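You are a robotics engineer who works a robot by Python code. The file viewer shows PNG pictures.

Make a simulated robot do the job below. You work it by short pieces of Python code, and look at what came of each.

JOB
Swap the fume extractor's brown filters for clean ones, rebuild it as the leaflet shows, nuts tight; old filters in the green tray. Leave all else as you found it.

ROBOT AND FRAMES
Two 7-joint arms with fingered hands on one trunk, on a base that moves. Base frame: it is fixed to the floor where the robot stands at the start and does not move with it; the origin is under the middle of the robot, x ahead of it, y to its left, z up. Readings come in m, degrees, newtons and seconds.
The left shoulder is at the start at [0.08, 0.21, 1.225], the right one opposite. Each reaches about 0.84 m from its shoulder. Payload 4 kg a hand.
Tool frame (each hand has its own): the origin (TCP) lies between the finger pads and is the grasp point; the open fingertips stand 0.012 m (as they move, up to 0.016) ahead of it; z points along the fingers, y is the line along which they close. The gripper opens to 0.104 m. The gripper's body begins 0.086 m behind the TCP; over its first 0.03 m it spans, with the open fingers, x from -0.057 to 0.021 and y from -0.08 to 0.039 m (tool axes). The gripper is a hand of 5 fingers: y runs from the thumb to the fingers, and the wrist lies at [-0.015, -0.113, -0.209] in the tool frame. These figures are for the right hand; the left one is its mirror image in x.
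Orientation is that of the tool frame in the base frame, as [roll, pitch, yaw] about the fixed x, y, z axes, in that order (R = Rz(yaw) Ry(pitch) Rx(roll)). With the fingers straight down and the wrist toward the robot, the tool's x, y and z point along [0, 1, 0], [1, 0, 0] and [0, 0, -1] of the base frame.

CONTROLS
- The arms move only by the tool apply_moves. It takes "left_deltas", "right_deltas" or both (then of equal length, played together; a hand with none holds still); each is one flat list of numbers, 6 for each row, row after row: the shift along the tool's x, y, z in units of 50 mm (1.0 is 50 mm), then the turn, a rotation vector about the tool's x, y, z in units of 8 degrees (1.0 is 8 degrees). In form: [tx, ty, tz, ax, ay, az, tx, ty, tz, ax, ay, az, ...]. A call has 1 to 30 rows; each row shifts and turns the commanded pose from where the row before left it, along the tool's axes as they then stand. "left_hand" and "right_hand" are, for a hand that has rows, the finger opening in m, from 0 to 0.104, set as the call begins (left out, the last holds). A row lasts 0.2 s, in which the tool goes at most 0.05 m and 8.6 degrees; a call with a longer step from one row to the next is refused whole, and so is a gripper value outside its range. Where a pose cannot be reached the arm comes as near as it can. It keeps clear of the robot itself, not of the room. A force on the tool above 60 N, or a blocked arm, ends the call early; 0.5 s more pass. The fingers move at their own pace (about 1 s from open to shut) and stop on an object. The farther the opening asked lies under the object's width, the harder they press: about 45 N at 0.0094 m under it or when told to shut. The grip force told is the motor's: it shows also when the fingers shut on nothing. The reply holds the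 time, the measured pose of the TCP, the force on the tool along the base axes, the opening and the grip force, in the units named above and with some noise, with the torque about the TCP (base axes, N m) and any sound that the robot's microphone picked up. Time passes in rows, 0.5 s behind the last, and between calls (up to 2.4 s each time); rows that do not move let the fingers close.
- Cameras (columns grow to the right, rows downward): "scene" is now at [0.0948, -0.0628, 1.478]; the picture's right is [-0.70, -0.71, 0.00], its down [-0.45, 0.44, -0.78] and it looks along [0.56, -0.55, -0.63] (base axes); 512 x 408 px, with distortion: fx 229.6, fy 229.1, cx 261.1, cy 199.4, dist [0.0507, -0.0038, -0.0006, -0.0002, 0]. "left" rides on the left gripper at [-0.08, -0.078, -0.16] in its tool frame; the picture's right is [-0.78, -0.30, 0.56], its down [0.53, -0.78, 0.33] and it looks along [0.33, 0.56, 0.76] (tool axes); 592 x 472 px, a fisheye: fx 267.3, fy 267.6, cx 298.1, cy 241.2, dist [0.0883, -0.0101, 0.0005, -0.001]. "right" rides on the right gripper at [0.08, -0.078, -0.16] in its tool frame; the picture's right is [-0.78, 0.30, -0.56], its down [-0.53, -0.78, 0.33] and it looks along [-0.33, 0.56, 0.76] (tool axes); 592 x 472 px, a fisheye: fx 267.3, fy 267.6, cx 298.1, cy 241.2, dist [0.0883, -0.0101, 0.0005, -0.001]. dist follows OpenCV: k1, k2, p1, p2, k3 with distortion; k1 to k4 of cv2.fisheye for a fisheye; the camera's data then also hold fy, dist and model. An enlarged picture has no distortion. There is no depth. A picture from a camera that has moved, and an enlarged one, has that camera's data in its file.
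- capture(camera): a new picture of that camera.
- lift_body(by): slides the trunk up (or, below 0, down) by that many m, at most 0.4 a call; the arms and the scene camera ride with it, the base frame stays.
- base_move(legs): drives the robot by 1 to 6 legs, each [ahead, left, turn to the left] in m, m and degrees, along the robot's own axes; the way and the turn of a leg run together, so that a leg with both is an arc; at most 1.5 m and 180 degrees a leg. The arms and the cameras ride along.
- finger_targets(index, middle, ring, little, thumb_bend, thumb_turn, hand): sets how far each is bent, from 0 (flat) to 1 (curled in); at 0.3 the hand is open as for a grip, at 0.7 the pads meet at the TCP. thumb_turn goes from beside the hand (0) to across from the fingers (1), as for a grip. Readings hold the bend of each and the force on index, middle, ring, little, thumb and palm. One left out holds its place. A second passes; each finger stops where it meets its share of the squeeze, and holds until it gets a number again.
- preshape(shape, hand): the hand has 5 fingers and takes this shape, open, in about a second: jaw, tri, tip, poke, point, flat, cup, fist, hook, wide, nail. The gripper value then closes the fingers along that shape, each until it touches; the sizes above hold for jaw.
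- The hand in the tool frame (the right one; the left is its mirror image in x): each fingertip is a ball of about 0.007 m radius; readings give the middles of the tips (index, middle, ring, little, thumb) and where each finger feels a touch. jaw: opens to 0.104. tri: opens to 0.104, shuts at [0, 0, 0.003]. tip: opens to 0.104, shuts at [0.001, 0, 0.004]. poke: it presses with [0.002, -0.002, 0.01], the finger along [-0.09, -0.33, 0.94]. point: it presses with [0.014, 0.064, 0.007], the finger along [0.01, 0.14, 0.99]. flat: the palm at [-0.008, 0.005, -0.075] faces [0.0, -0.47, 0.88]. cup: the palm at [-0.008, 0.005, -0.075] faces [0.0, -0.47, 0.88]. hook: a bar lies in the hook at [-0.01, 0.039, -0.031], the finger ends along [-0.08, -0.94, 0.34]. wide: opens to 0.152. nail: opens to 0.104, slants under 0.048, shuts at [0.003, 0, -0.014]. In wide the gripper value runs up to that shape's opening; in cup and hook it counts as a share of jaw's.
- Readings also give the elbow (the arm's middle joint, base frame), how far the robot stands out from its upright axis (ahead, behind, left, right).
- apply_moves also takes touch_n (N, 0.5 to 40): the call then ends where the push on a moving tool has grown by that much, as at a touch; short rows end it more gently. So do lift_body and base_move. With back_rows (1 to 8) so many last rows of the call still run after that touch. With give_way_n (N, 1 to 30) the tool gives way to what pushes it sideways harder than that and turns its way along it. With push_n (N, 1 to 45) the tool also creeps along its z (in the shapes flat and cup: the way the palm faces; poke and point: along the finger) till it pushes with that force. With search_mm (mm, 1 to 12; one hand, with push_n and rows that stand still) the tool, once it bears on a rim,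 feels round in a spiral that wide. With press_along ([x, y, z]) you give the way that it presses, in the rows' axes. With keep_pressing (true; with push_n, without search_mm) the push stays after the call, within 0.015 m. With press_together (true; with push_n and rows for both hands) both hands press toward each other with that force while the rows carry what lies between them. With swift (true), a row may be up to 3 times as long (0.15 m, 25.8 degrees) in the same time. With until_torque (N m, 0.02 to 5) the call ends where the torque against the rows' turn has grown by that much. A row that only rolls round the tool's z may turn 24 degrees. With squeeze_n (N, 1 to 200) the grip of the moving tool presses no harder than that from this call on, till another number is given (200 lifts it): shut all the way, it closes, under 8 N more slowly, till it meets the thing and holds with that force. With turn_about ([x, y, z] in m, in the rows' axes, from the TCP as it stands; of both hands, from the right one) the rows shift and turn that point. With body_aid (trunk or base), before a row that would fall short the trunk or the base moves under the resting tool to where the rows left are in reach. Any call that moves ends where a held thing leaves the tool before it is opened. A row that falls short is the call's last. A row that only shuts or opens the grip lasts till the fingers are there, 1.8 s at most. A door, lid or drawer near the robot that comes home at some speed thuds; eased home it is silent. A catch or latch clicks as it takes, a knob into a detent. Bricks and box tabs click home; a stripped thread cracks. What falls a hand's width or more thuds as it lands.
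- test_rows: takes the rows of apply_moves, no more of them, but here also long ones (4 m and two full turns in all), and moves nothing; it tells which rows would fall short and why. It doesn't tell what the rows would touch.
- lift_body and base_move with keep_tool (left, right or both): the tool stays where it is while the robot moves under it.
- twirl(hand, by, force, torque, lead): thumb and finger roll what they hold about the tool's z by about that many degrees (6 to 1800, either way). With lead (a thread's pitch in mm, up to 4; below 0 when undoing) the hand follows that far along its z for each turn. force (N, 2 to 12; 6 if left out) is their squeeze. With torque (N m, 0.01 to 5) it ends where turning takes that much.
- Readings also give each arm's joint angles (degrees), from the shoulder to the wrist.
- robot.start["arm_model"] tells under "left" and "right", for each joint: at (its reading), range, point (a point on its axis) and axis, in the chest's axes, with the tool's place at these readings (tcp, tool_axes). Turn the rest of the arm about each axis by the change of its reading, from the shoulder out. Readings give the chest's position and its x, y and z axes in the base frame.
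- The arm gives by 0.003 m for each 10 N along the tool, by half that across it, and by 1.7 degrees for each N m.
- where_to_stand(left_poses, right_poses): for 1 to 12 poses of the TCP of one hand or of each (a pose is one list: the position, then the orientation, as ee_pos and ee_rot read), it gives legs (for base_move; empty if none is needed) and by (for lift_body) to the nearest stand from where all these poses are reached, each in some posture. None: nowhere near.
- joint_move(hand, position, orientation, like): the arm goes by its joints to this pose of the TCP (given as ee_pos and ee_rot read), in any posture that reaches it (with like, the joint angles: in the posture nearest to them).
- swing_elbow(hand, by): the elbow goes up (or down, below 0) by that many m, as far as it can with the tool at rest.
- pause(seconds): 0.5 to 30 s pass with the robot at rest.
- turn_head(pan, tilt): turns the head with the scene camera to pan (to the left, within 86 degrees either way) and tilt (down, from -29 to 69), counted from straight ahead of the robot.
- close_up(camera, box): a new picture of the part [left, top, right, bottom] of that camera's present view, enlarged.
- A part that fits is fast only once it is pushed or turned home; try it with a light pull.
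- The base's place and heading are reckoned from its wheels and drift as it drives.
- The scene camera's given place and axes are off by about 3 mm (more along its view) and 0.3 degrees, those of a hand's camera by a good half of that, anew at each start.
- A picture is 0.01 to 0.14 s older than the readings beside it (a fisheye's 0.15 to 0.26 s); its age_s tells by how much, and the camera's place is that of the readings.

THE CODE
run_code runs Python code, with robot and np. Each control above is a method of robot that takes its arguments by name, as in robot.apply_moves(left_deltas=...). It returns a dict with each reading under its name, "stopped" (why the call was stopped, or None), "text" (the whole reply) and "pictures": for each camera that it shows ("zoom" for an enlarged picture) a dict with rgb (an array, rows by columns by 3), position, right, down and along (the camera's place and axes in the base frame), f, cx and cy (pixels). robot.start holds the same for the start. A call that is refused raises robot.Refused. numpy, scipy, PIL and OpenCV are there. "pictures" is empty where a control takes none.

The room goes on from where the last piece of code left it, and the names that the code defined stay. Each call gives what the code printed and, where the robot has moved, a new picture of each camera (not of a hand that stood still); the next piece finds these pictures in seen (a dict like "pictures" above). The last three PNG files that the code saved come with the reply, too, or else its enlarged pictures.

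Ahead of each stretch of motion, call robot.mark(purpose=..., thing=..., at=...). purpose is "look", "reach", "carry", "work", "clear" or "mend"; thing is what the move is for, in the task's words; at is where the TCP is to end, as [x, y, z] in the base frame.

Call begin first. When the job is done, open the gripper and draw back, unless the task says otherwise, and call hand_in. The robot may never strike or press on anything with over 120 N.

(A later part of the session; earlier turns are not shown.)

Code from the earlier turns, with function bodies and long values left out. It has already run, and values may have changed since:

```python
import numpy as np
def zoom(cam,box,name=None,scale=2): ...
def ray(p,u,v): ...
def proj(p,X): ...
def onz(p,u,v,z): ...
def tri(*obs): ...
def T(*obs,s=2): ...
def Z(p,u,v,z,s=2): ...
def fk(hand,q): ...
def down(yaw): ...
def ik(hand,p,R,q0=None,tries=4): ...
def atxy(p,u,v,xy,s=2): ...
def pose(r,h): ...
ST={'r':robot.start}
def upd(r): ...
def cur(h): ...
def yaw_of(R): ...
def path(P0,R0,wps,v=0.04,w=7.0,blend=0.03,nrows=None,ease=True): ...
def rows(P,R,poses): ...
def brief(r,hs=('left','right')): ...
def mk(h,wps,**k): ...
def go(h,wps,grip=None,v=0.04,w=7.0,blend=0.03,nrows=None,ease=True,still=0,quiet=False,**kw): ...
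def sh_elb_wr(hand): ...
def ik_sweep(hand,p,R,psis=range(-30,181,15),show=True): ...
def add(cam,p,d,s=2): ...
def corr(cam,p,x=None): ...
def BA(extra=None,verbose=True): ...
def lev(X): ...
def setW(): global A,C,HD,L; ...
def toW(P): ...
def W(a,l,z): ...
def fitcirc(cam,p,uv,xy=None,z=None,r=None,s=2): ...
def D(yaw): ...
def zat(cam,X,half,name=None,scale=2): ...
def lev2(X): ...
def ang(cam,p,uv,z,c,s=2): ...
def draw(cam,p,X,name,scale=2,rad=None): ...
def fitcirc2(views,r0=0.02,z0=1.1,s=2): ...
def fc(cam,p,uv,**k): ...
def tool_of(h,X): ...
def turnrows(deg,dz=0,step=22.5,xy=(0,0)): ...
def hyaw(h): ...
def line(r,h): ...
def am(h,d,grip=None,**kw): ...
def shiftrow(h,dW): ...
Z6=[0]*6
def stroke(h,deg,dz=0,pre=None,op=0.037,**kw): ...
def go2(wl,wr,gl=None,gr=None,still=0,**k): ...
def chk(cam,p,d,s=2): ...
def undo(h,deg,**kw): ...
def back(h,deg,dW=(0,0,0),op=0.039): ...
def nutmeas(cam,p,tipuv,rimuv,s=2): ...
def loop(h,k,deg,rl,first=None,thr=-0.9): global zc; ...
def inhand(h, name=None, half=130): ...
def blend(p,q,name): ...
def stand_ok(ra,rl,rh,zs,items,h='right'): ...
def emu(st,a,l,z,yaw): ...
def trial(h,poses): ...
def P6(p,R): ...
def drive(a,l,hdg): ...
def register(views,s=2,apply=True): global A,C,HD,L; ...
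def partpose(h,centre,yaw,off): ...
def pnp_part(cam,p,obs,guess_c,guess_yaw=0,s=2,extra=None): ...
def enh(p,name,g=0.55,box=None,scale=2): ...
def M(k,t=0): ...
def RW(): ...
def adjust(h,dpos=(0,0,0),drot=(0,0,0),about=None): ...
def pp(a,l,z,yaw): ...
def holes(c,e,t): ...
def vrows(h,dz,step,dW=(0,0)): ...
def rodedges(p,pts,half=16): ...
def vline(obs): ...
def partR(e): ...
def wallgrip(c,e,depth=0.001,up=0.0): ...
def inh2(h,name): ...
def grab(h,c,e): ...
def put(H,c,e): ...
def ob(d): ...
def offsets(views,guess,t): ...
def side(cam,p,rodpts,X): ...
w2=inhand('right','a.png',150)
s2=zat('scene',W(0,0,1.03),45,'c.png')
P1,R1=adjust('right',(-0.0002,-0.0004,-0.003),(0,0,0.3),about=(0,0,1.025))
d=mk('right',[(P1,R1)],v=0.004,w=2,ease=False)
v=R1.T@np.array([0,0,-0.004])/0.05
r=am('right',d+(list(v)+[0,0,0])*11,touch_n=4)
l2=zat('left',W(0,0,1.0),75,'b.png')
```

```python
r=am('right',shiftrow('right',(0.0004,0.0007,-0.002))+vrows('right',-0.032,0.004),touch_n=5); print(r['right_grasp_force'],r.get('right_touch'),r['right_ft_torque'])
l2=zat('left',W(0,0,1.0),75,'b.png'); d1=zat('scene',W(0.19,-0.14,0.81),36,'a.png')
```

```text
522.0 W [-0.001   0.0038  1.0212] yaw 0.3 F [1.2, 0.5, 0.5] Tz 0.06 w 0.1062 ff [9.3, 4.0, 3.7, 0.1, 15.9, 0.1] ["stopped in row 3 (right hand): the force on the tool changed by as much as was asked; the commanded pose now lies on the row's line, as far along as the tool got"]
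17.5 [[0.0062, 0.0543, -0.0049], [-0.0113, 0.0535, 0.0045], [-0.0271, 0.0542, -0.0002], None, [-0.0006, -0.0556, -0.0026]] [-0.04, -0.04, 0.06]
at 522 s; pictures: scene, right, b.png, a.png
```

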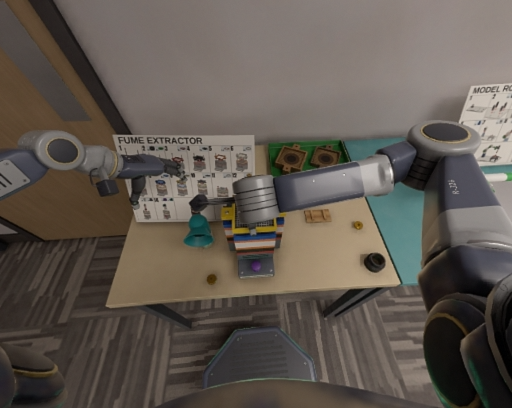

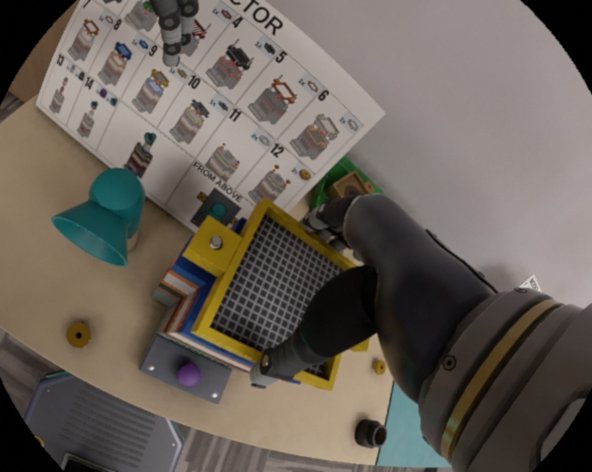

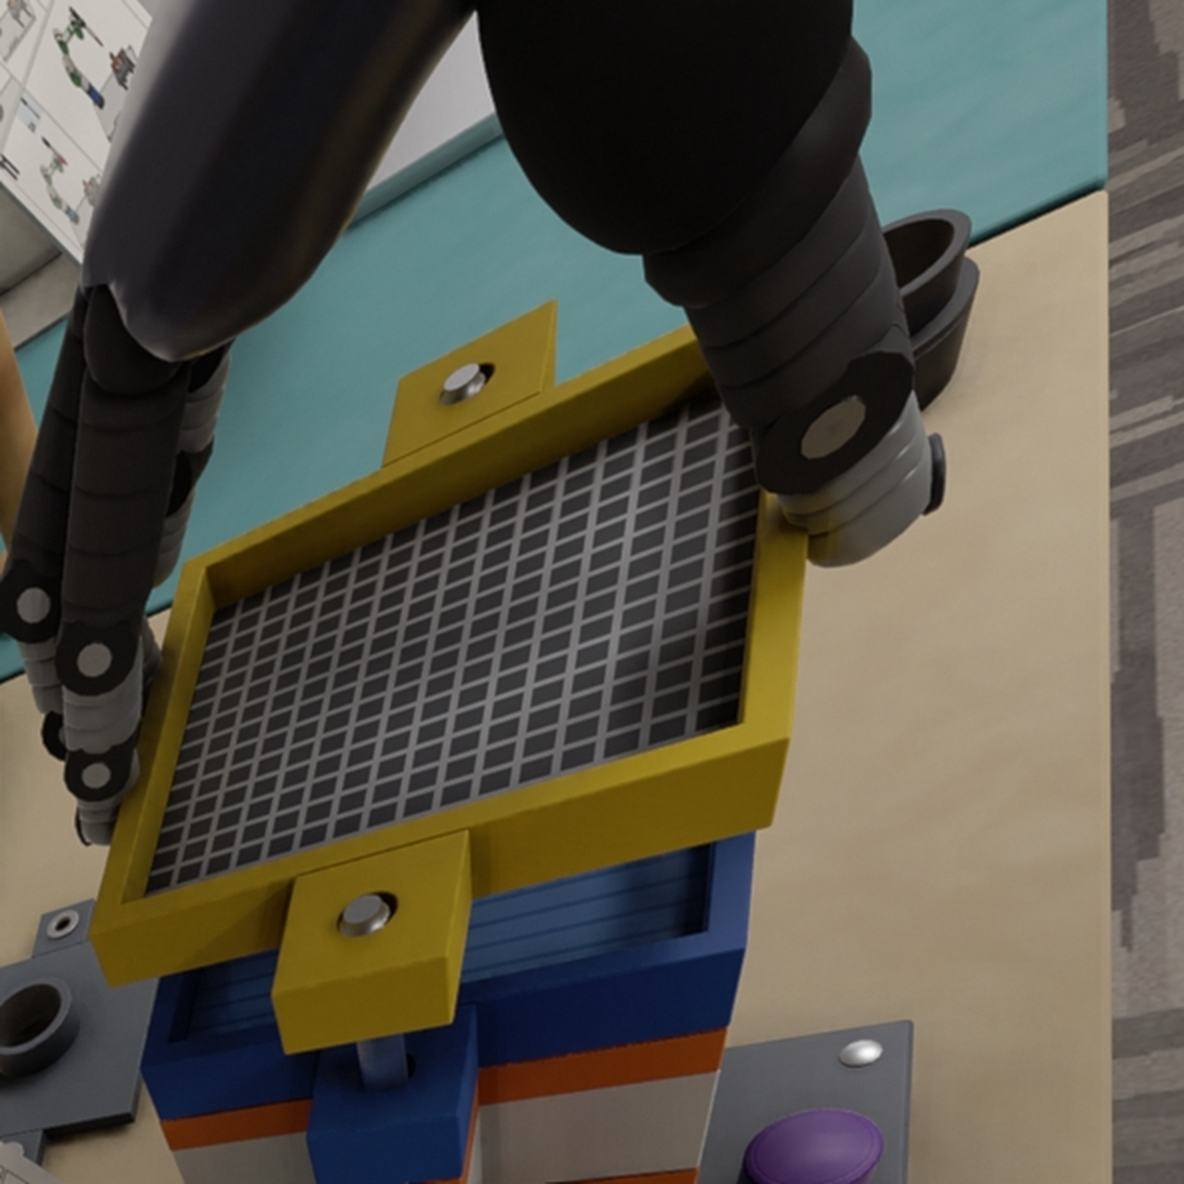

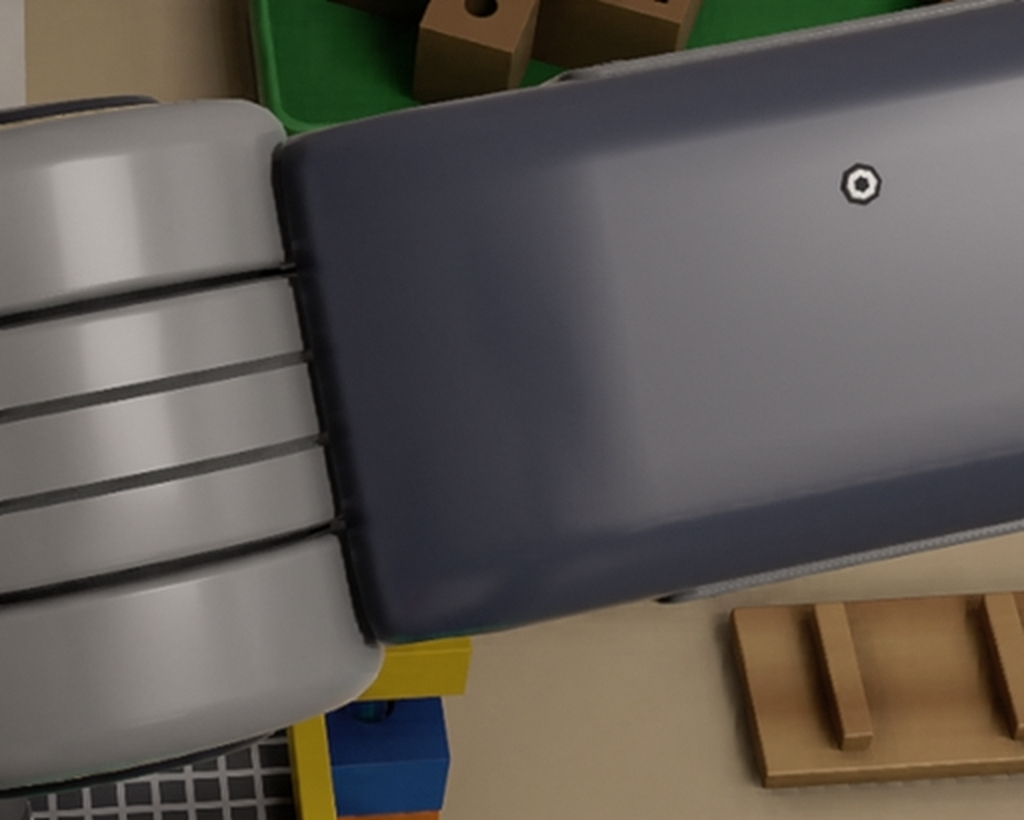

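```python
r=am('right',shiftrow('right',(0.0014,0.0003,0.0005))+Z6+vrows('right',-0.033,0.003),touch_n=5); print(r['right_grasp_force'],r.get('right_touch'),r['right_ft_torque'])
l2=zat('left',W(0,0,1.0),75,'b.png')
```

```text
523.4 W [-0.0012  0.0038  1.0211] yaw 0.3 F [-0.9, -0.6, 0.5] Tz 0.04 w 0.1064 ff [9.1, 3.8, 3.6, 0.0, 15.9, 0.0] ["stopped in row 5 (right hand): the force on the tool changed by as much as was asked; the commanded pose now lies on the row's line, as far along as the tool got"]
17.5 [[0.0066, 0.0549, -0.0053], [-0.0112, 0.0539, 0.0035], [-0.0267, 0.0533, 0.0005], None, [0.0, -0.0559, -0.0026]] [-0.05, 0.0, 0.04]
at 523 s; pictures: scene, b.png
```

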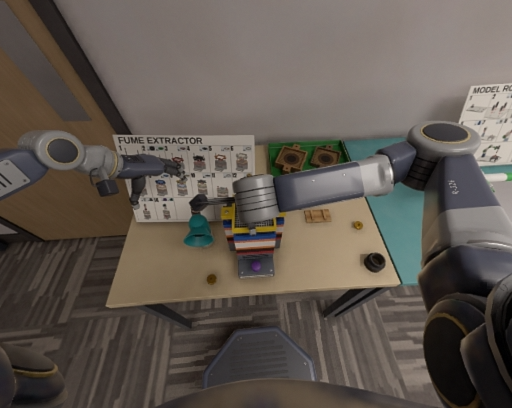

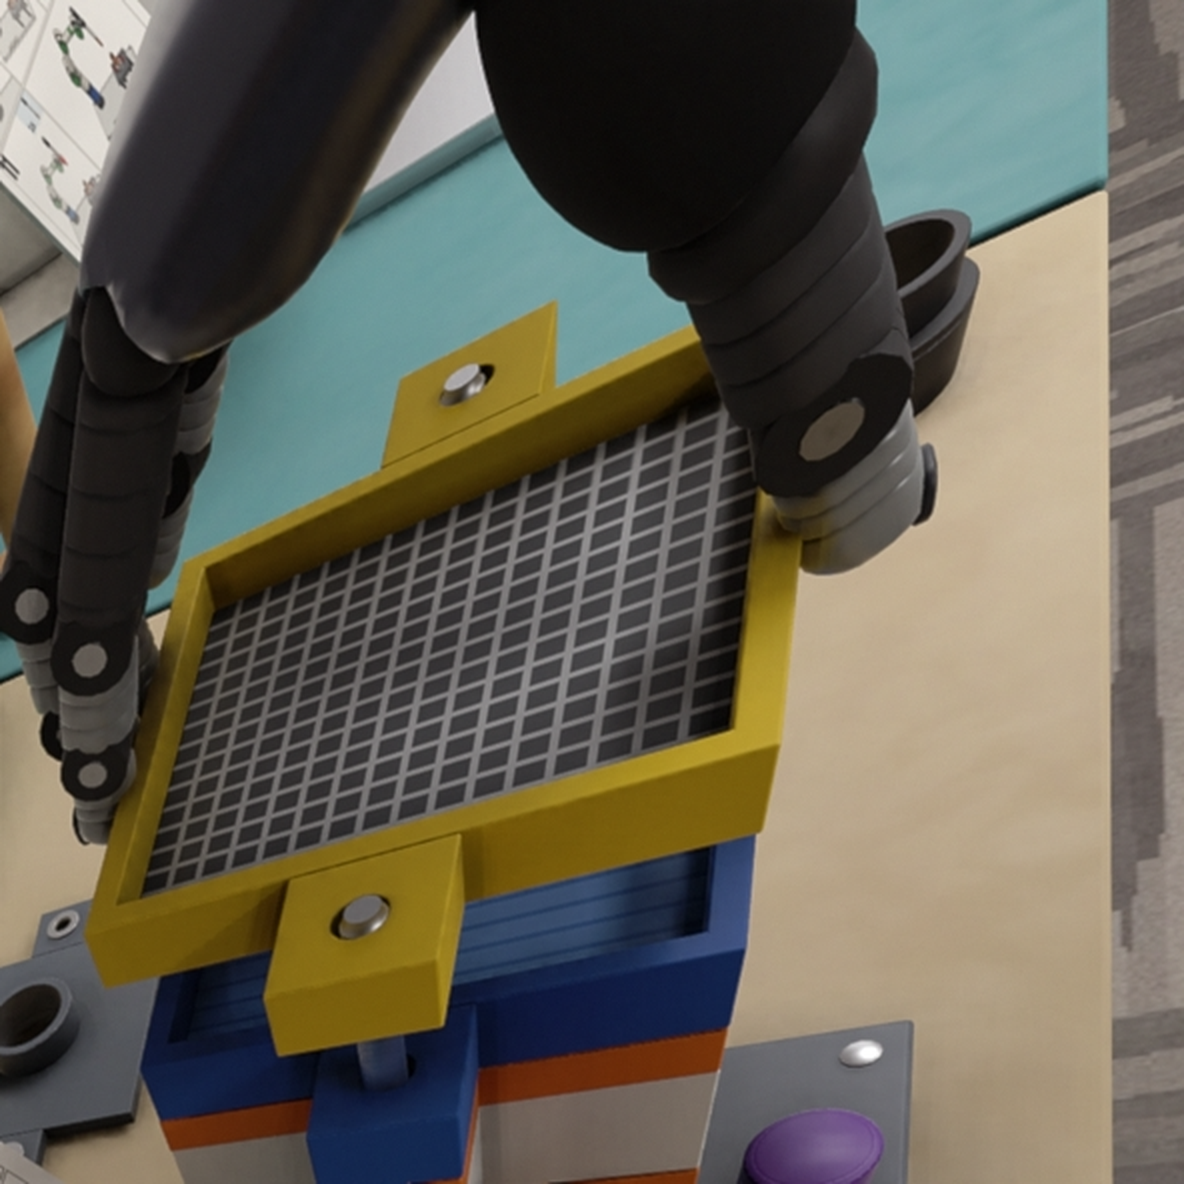

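```python
r3=zat('right',W(0,0.069,1.024),30,'a.png'); s3=zat('scene',W(0,0,1.02),42,'b.png'); l3=zat('left',W(0,-0.069,1.024),16,'c.png')
print(ST['r']['text'][-900:])
```

```text
]
right_fingertips: [[0.0046, 0.0599, 0.0016], [-0.011, 0.0605, 0.0034], [-0.0274, 0.0591, 0.0001], [-0.0434, 0.0541, -0.0166], [0.0005, -0.062, 0.0007]]
right_touch: [[0.0066, 0.0549, -0.0053], [-0.0112, 0.0539, 0.0035], [-0.0267, 0.0533, 0.0005], -, [0.0, -0.0559, -0.0026]]
right_joint angles: [16.9, 80.9, -97.8, 111.4, 42.6, -92.1, 96.7]
right_elbow: [0.4034, -0.8488, 1.2465]
right joints allow a turn about the tool's z of: [90.0, -240.0]
trunk travel left (down, up): [-0.669, 0.171]
robot x, y, heading: [0.1484, -0.4421, -16.8]
stands out: [0.584, 0.27, 0.554, 0.373]
chest position: [0.155, -0.4401, 1.2939]
chest axes: [[0.9566, -0.2915, -0.0026], [0.2915, 0.9566, -0.0009], [0.0028, 0.0001, 1.0]]
head pan, tilt: [-5.1, 55.0]
stopped in row 5 (right hand): the force on the tool changed by as much as was asked; the commanded pose now lies on the row's line, as far along as the tool got
at 523 s; pictures: a.png, b.png, c.png
```

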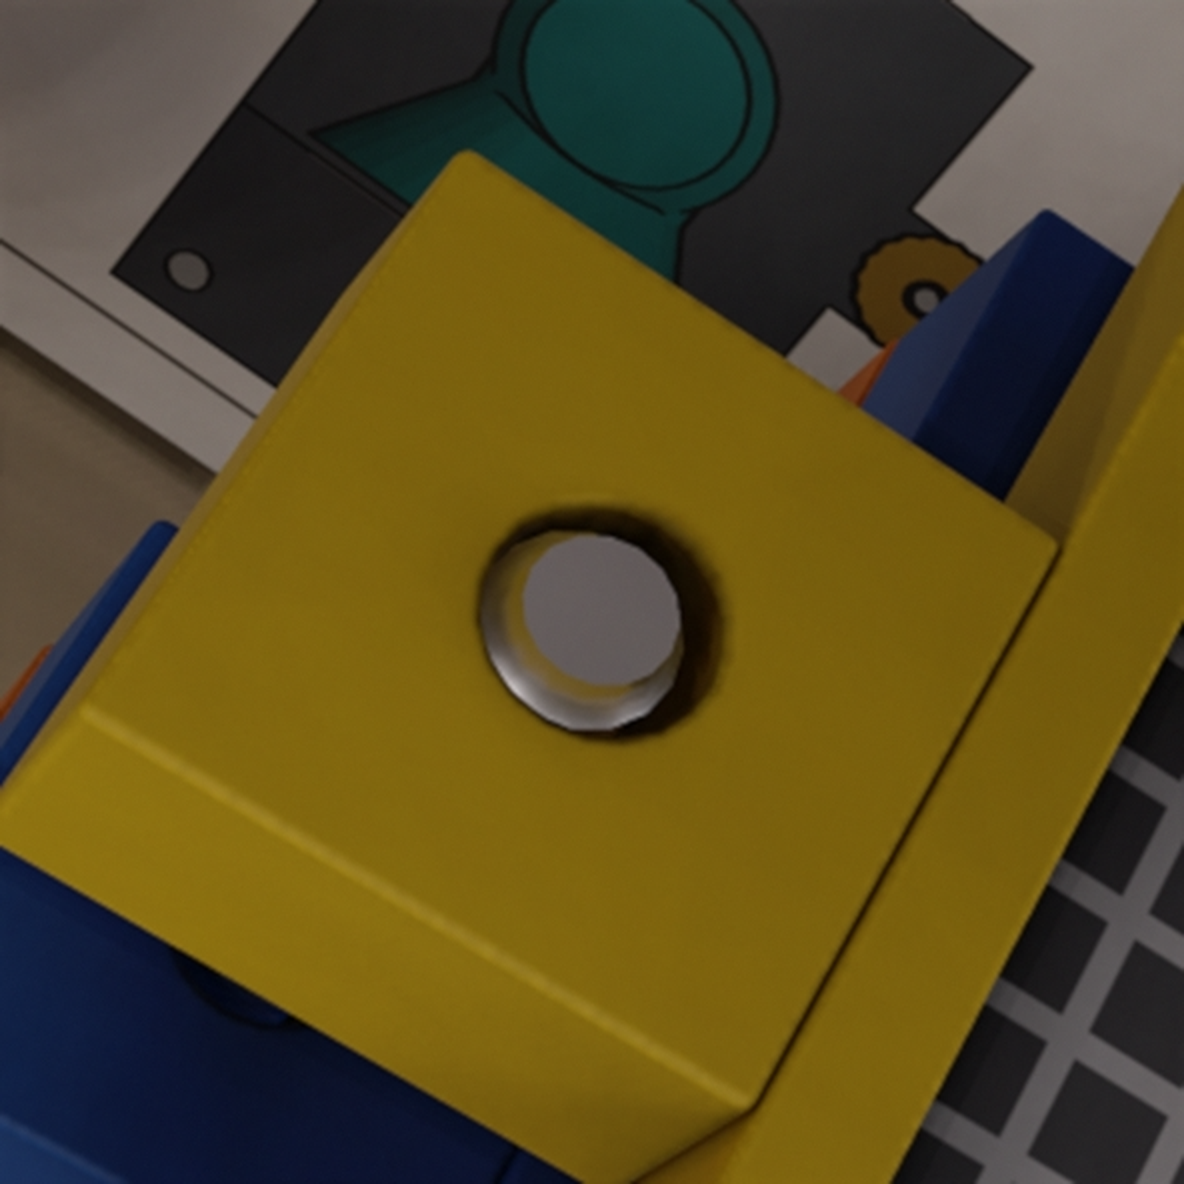

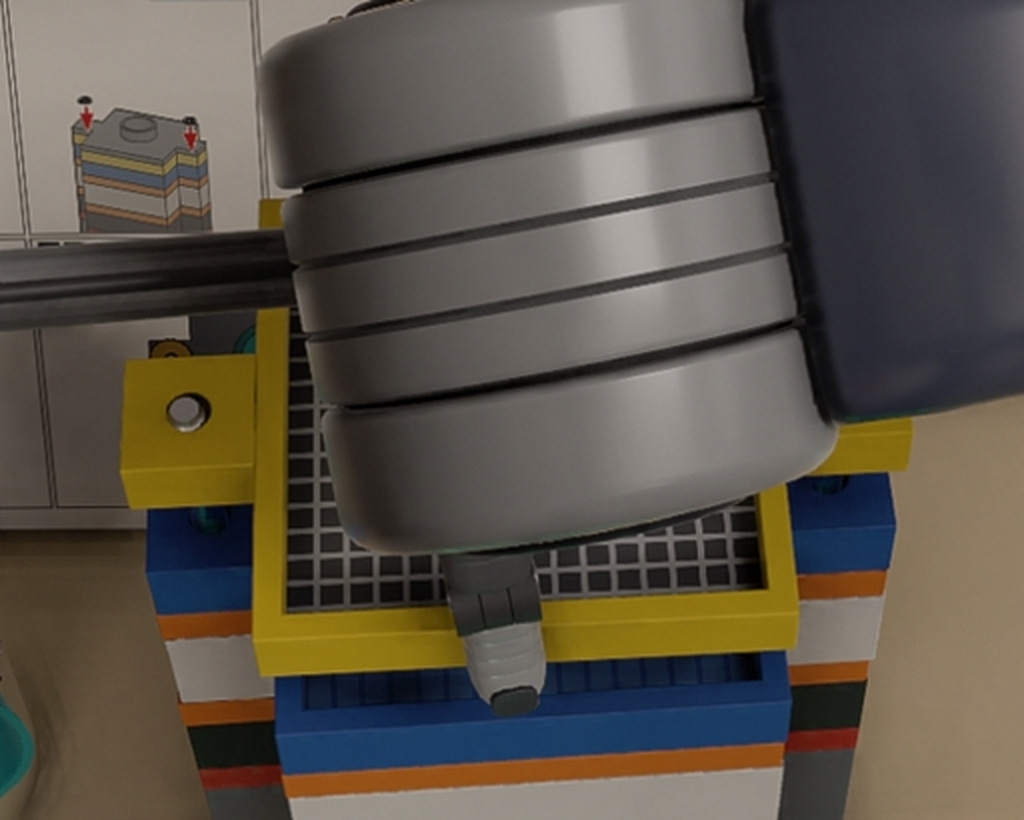

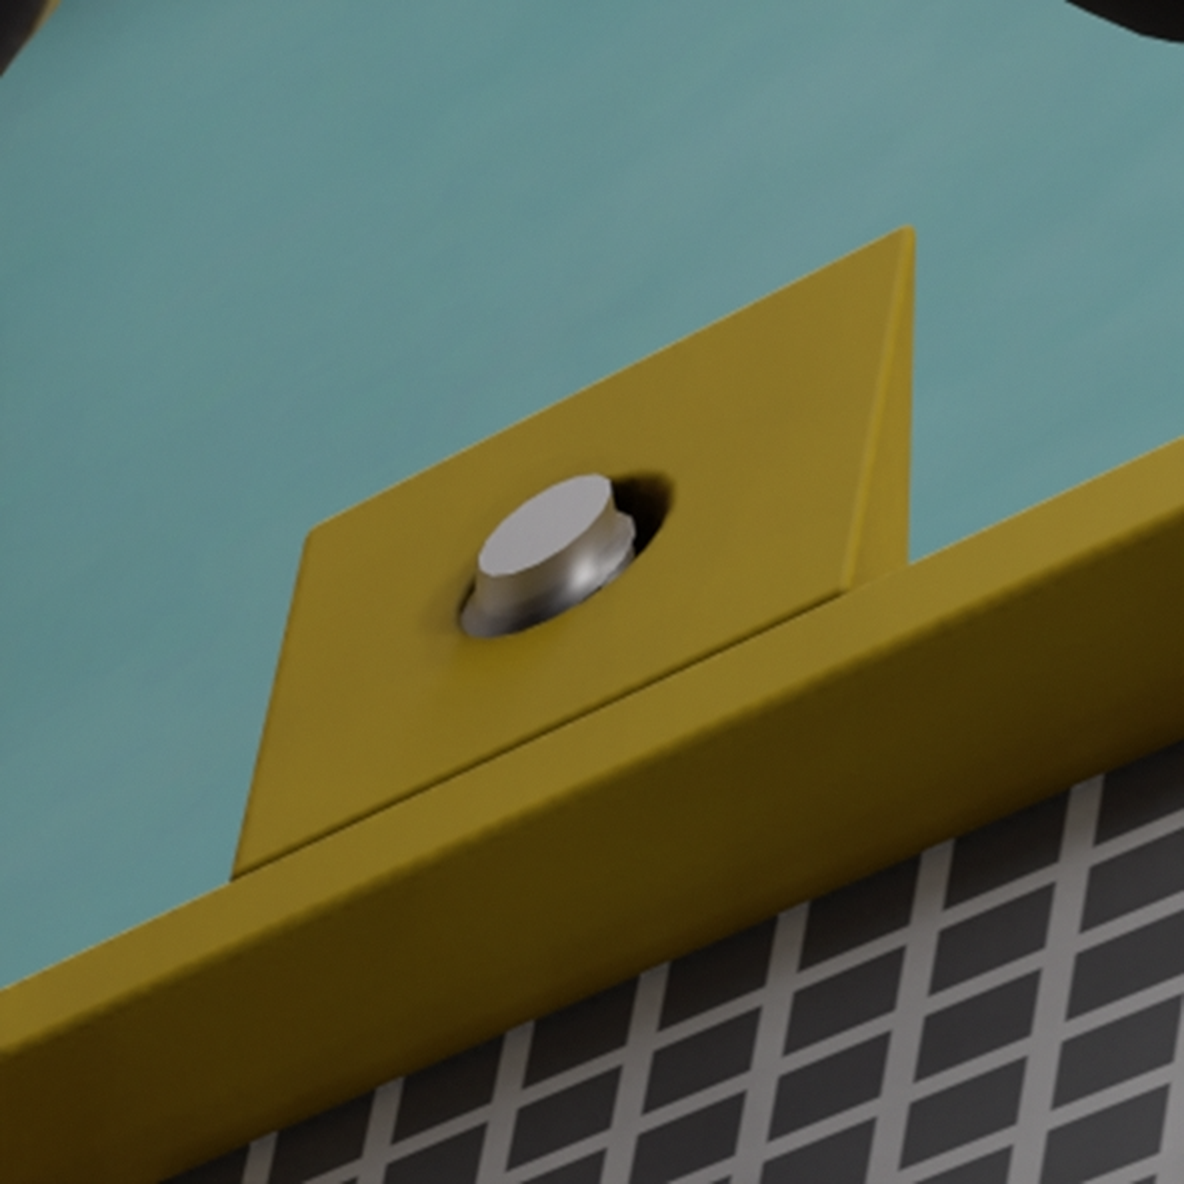

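```python
P1,R1=adjust('right',(0.0004,0.0010,0.0015),(0,0,0.5),about=(0,0,1.01))
r=am('right',mk('right',[(P1,R1)],v=0.003,w=2,ease=False)+Z6)
r3=zat('right',W(0,0.069,1.024),30,'a.png'); l3=zat('left',W(0,0,1.024),48,'c.png')
```

```text
523.9 W [-0.0003  0.0042  1.0196] yaw 1.0 F [-1.2, 0.3, 0.0] Tz 0.08 w 0.1064 ff [9.0, 3.5, 3.3, 0.1, 15.9, 0.0]
at 524 s; pictures: scene, a.png, c.png
```

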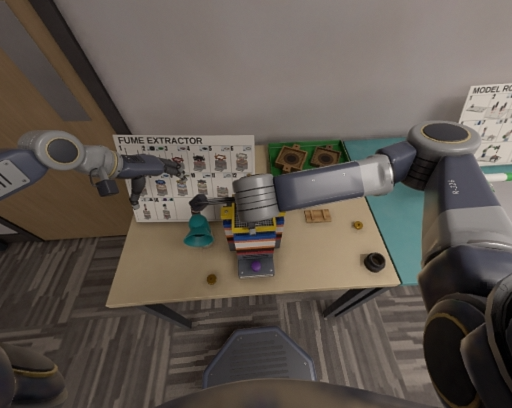

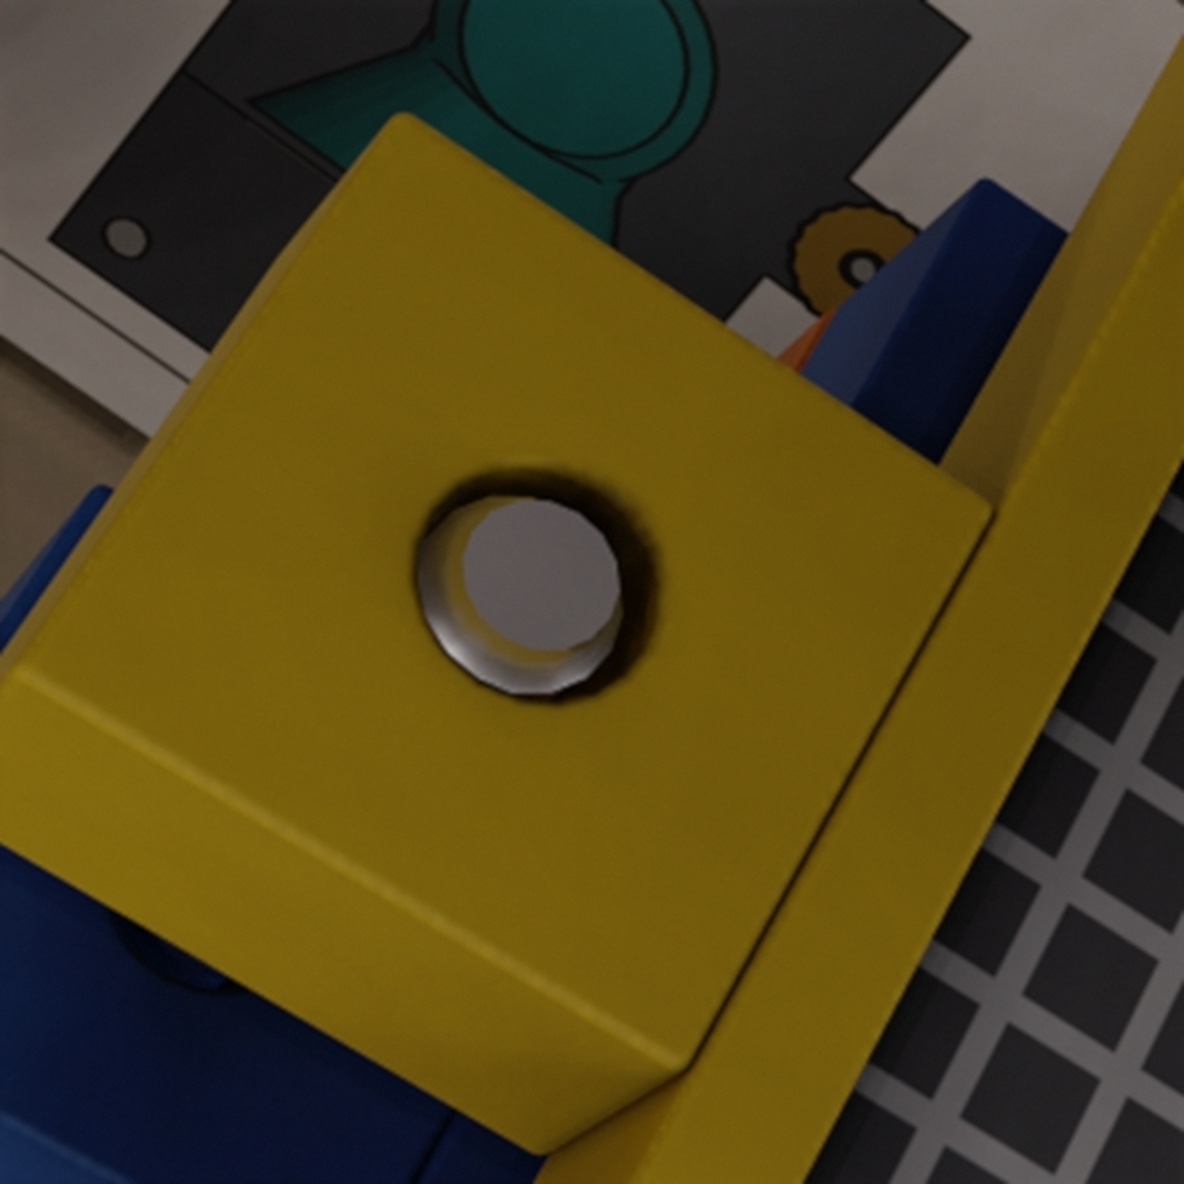

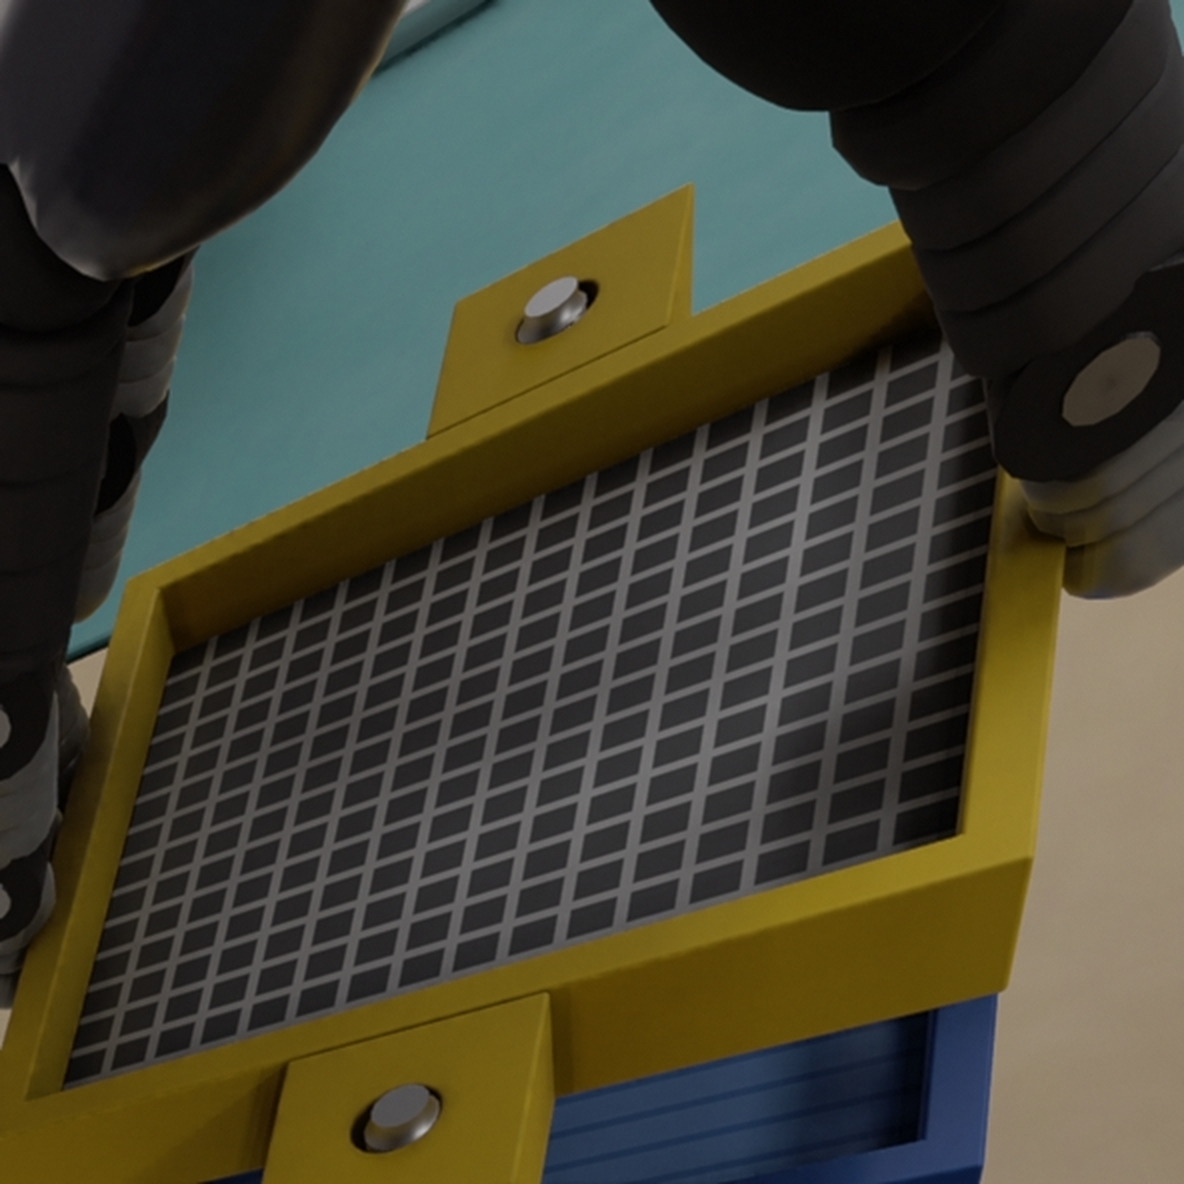

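```python
P1,R1=adjust('right',(-0.0003,0.0008,0.003),(0,0,0.2),about=(0,0,1.01))
r=am('right',mk('right',[(P1,R1)],v=0.004,w=2,ease=False)+Z6)
r3=zat('right',W(0,0.069,1.024),30,'a.png'); l3=zat('left',W(0,0,1.02),52,'c.png')
```

```text
524.4 W [0.0004 0.005  1.0248] yaw 0.7 F [-0.6, -0.5, -1.5] Tz -0.01 w 0.1064 ff [9.3, 3.5, 3.3, 0.0, 15.4, 0.0]
at 524 s; pictures: scene, right, a.png, c.png
```

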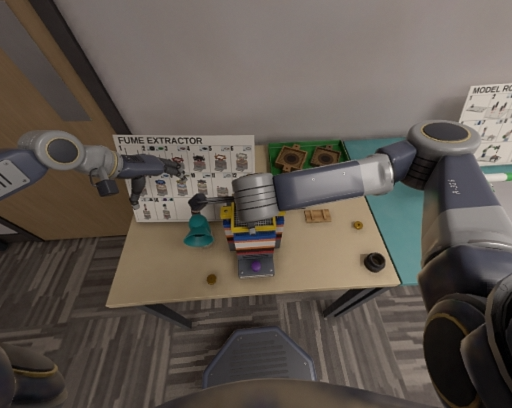

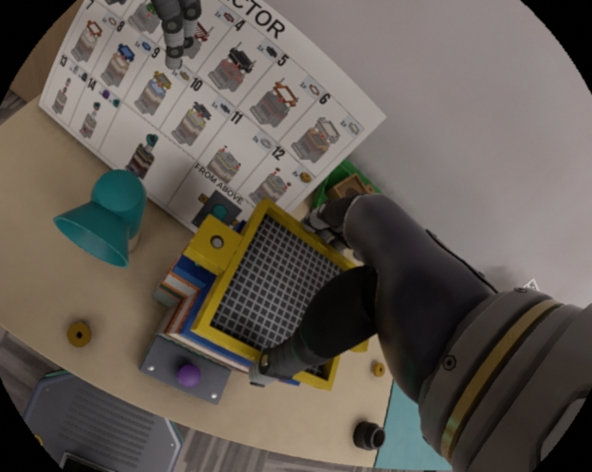

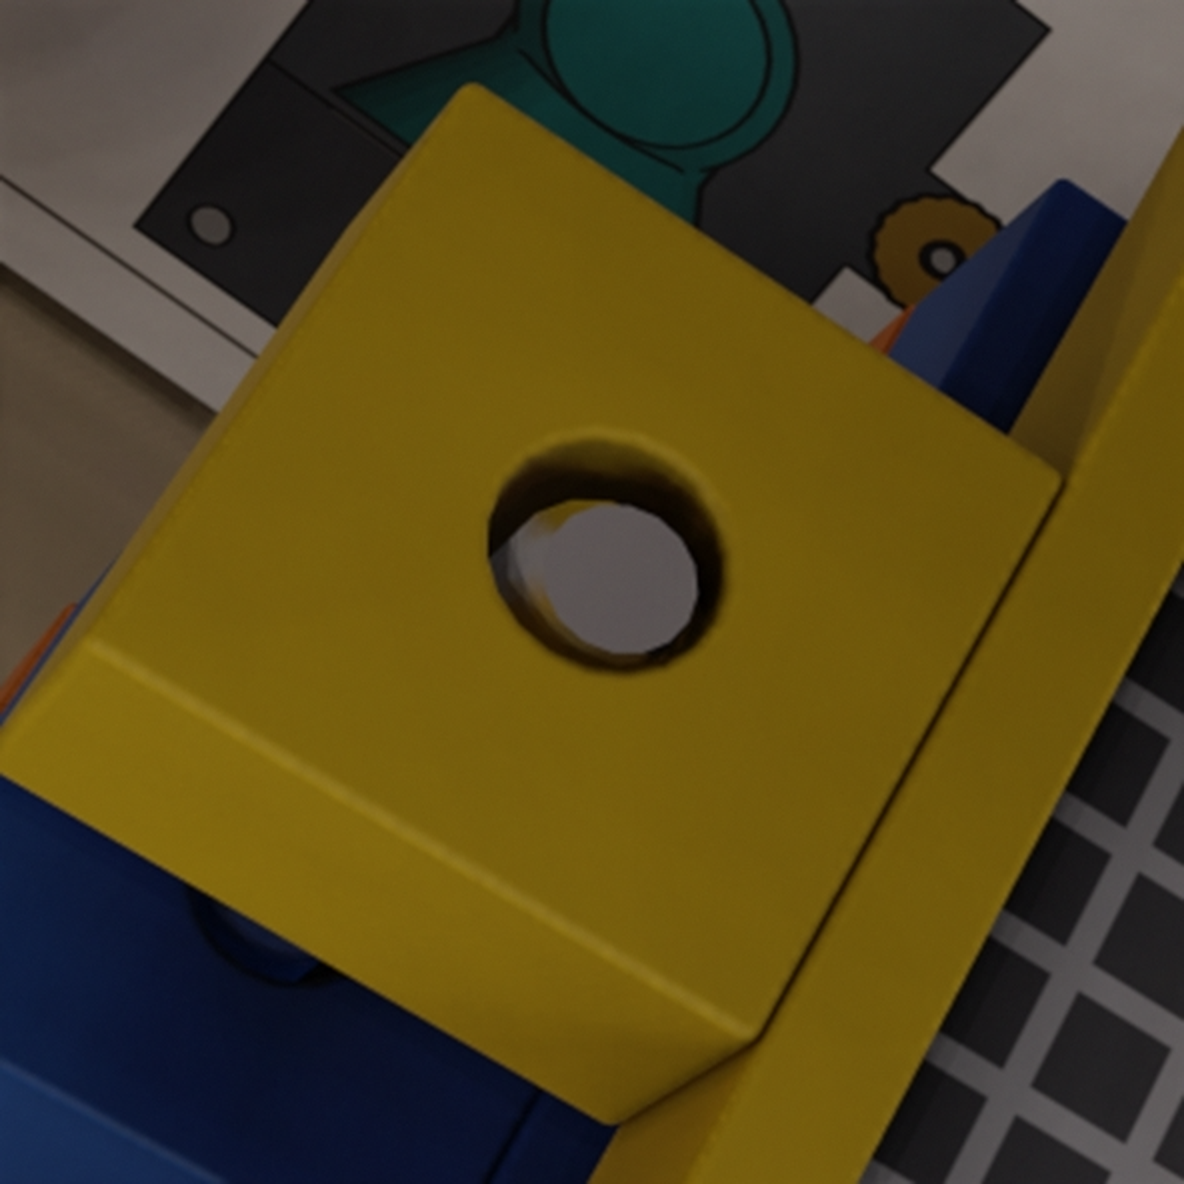

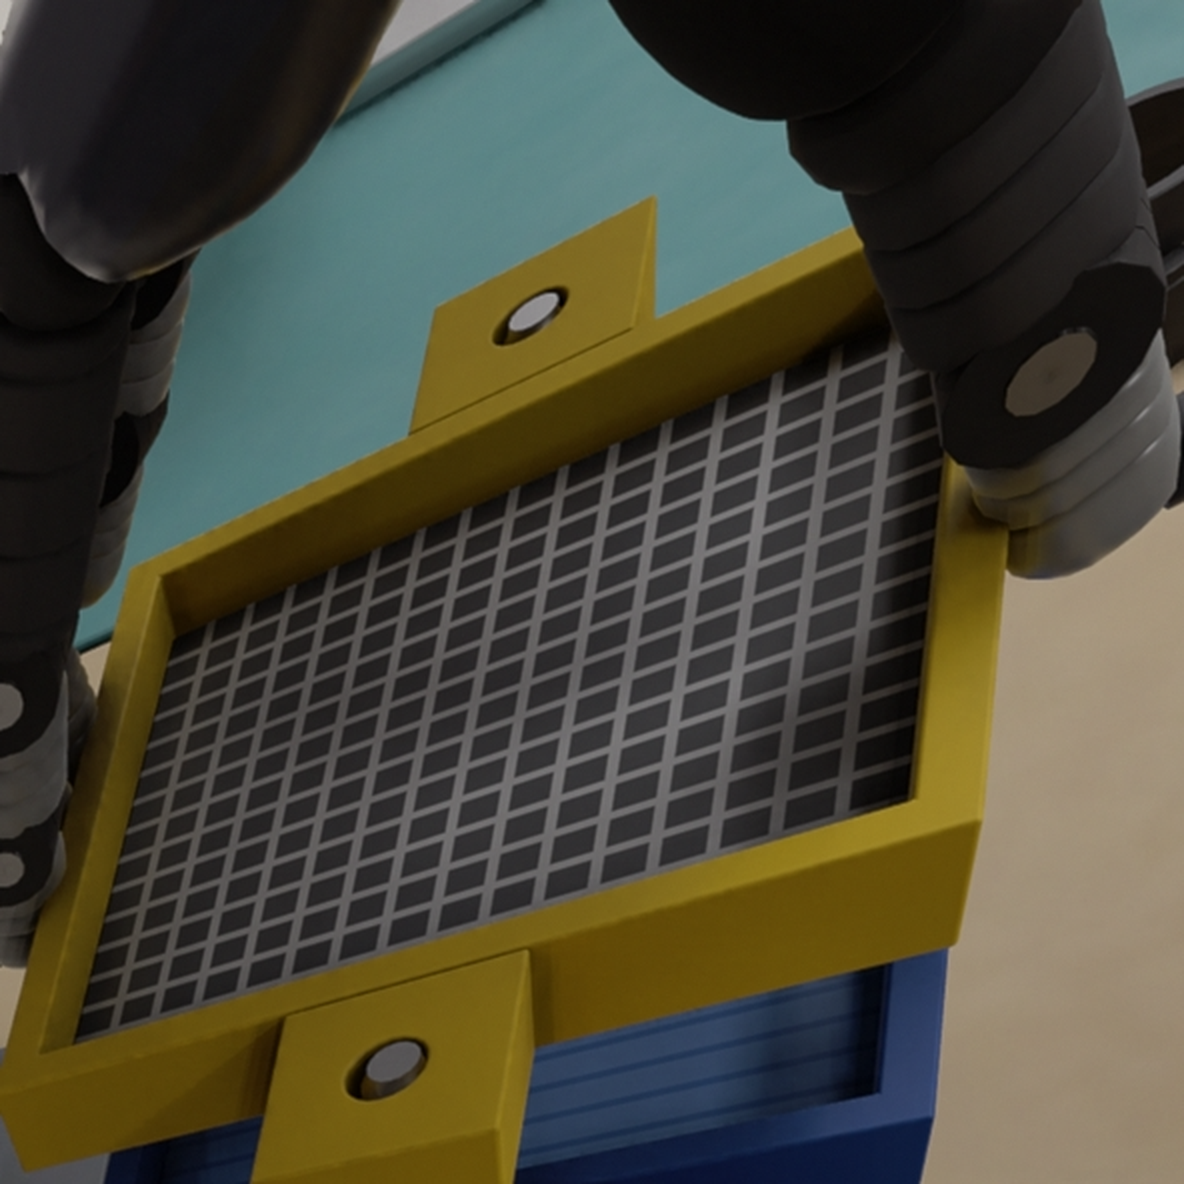

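```python
r=am('right',shiftrow('right',(-0.0007,0,-0.001))+vrows('right',-0.036,0.003),touch_n=5); print(r['right_grasp_force'],r.get('right_touch'),r['right_ft_torque'])
r3=zat('right',W(0,0.069,1.0),40,'a.png'); l3=zat('left',W(0,0,1.0),62,'c.png')
```

```text
525.7 W [-0.0008  0.0059  1.0218] yaw 0.7 F [0.2, -1.7, 0.2] Tz 0.01 w 0.106 ff [9.2, 3.7, 3.8, 0.1, 15.9, 0.0] ["stopped in row 4 (right hand): the force on the tool changed by as much as was asked; the commanded pose now lies on the row's line, as far along as the tool got"]
18.2 [[0.0062, 0.055, -0.004], [-0.0115, 0.0547, 0.0037], [-0.0279, 0.0534, -0.001], None, [0.0, -0.0552, -0.0032]] [0.03, -0.03, 0.01]
at 526 s; pictures: scene, right, a.png, c.png
```

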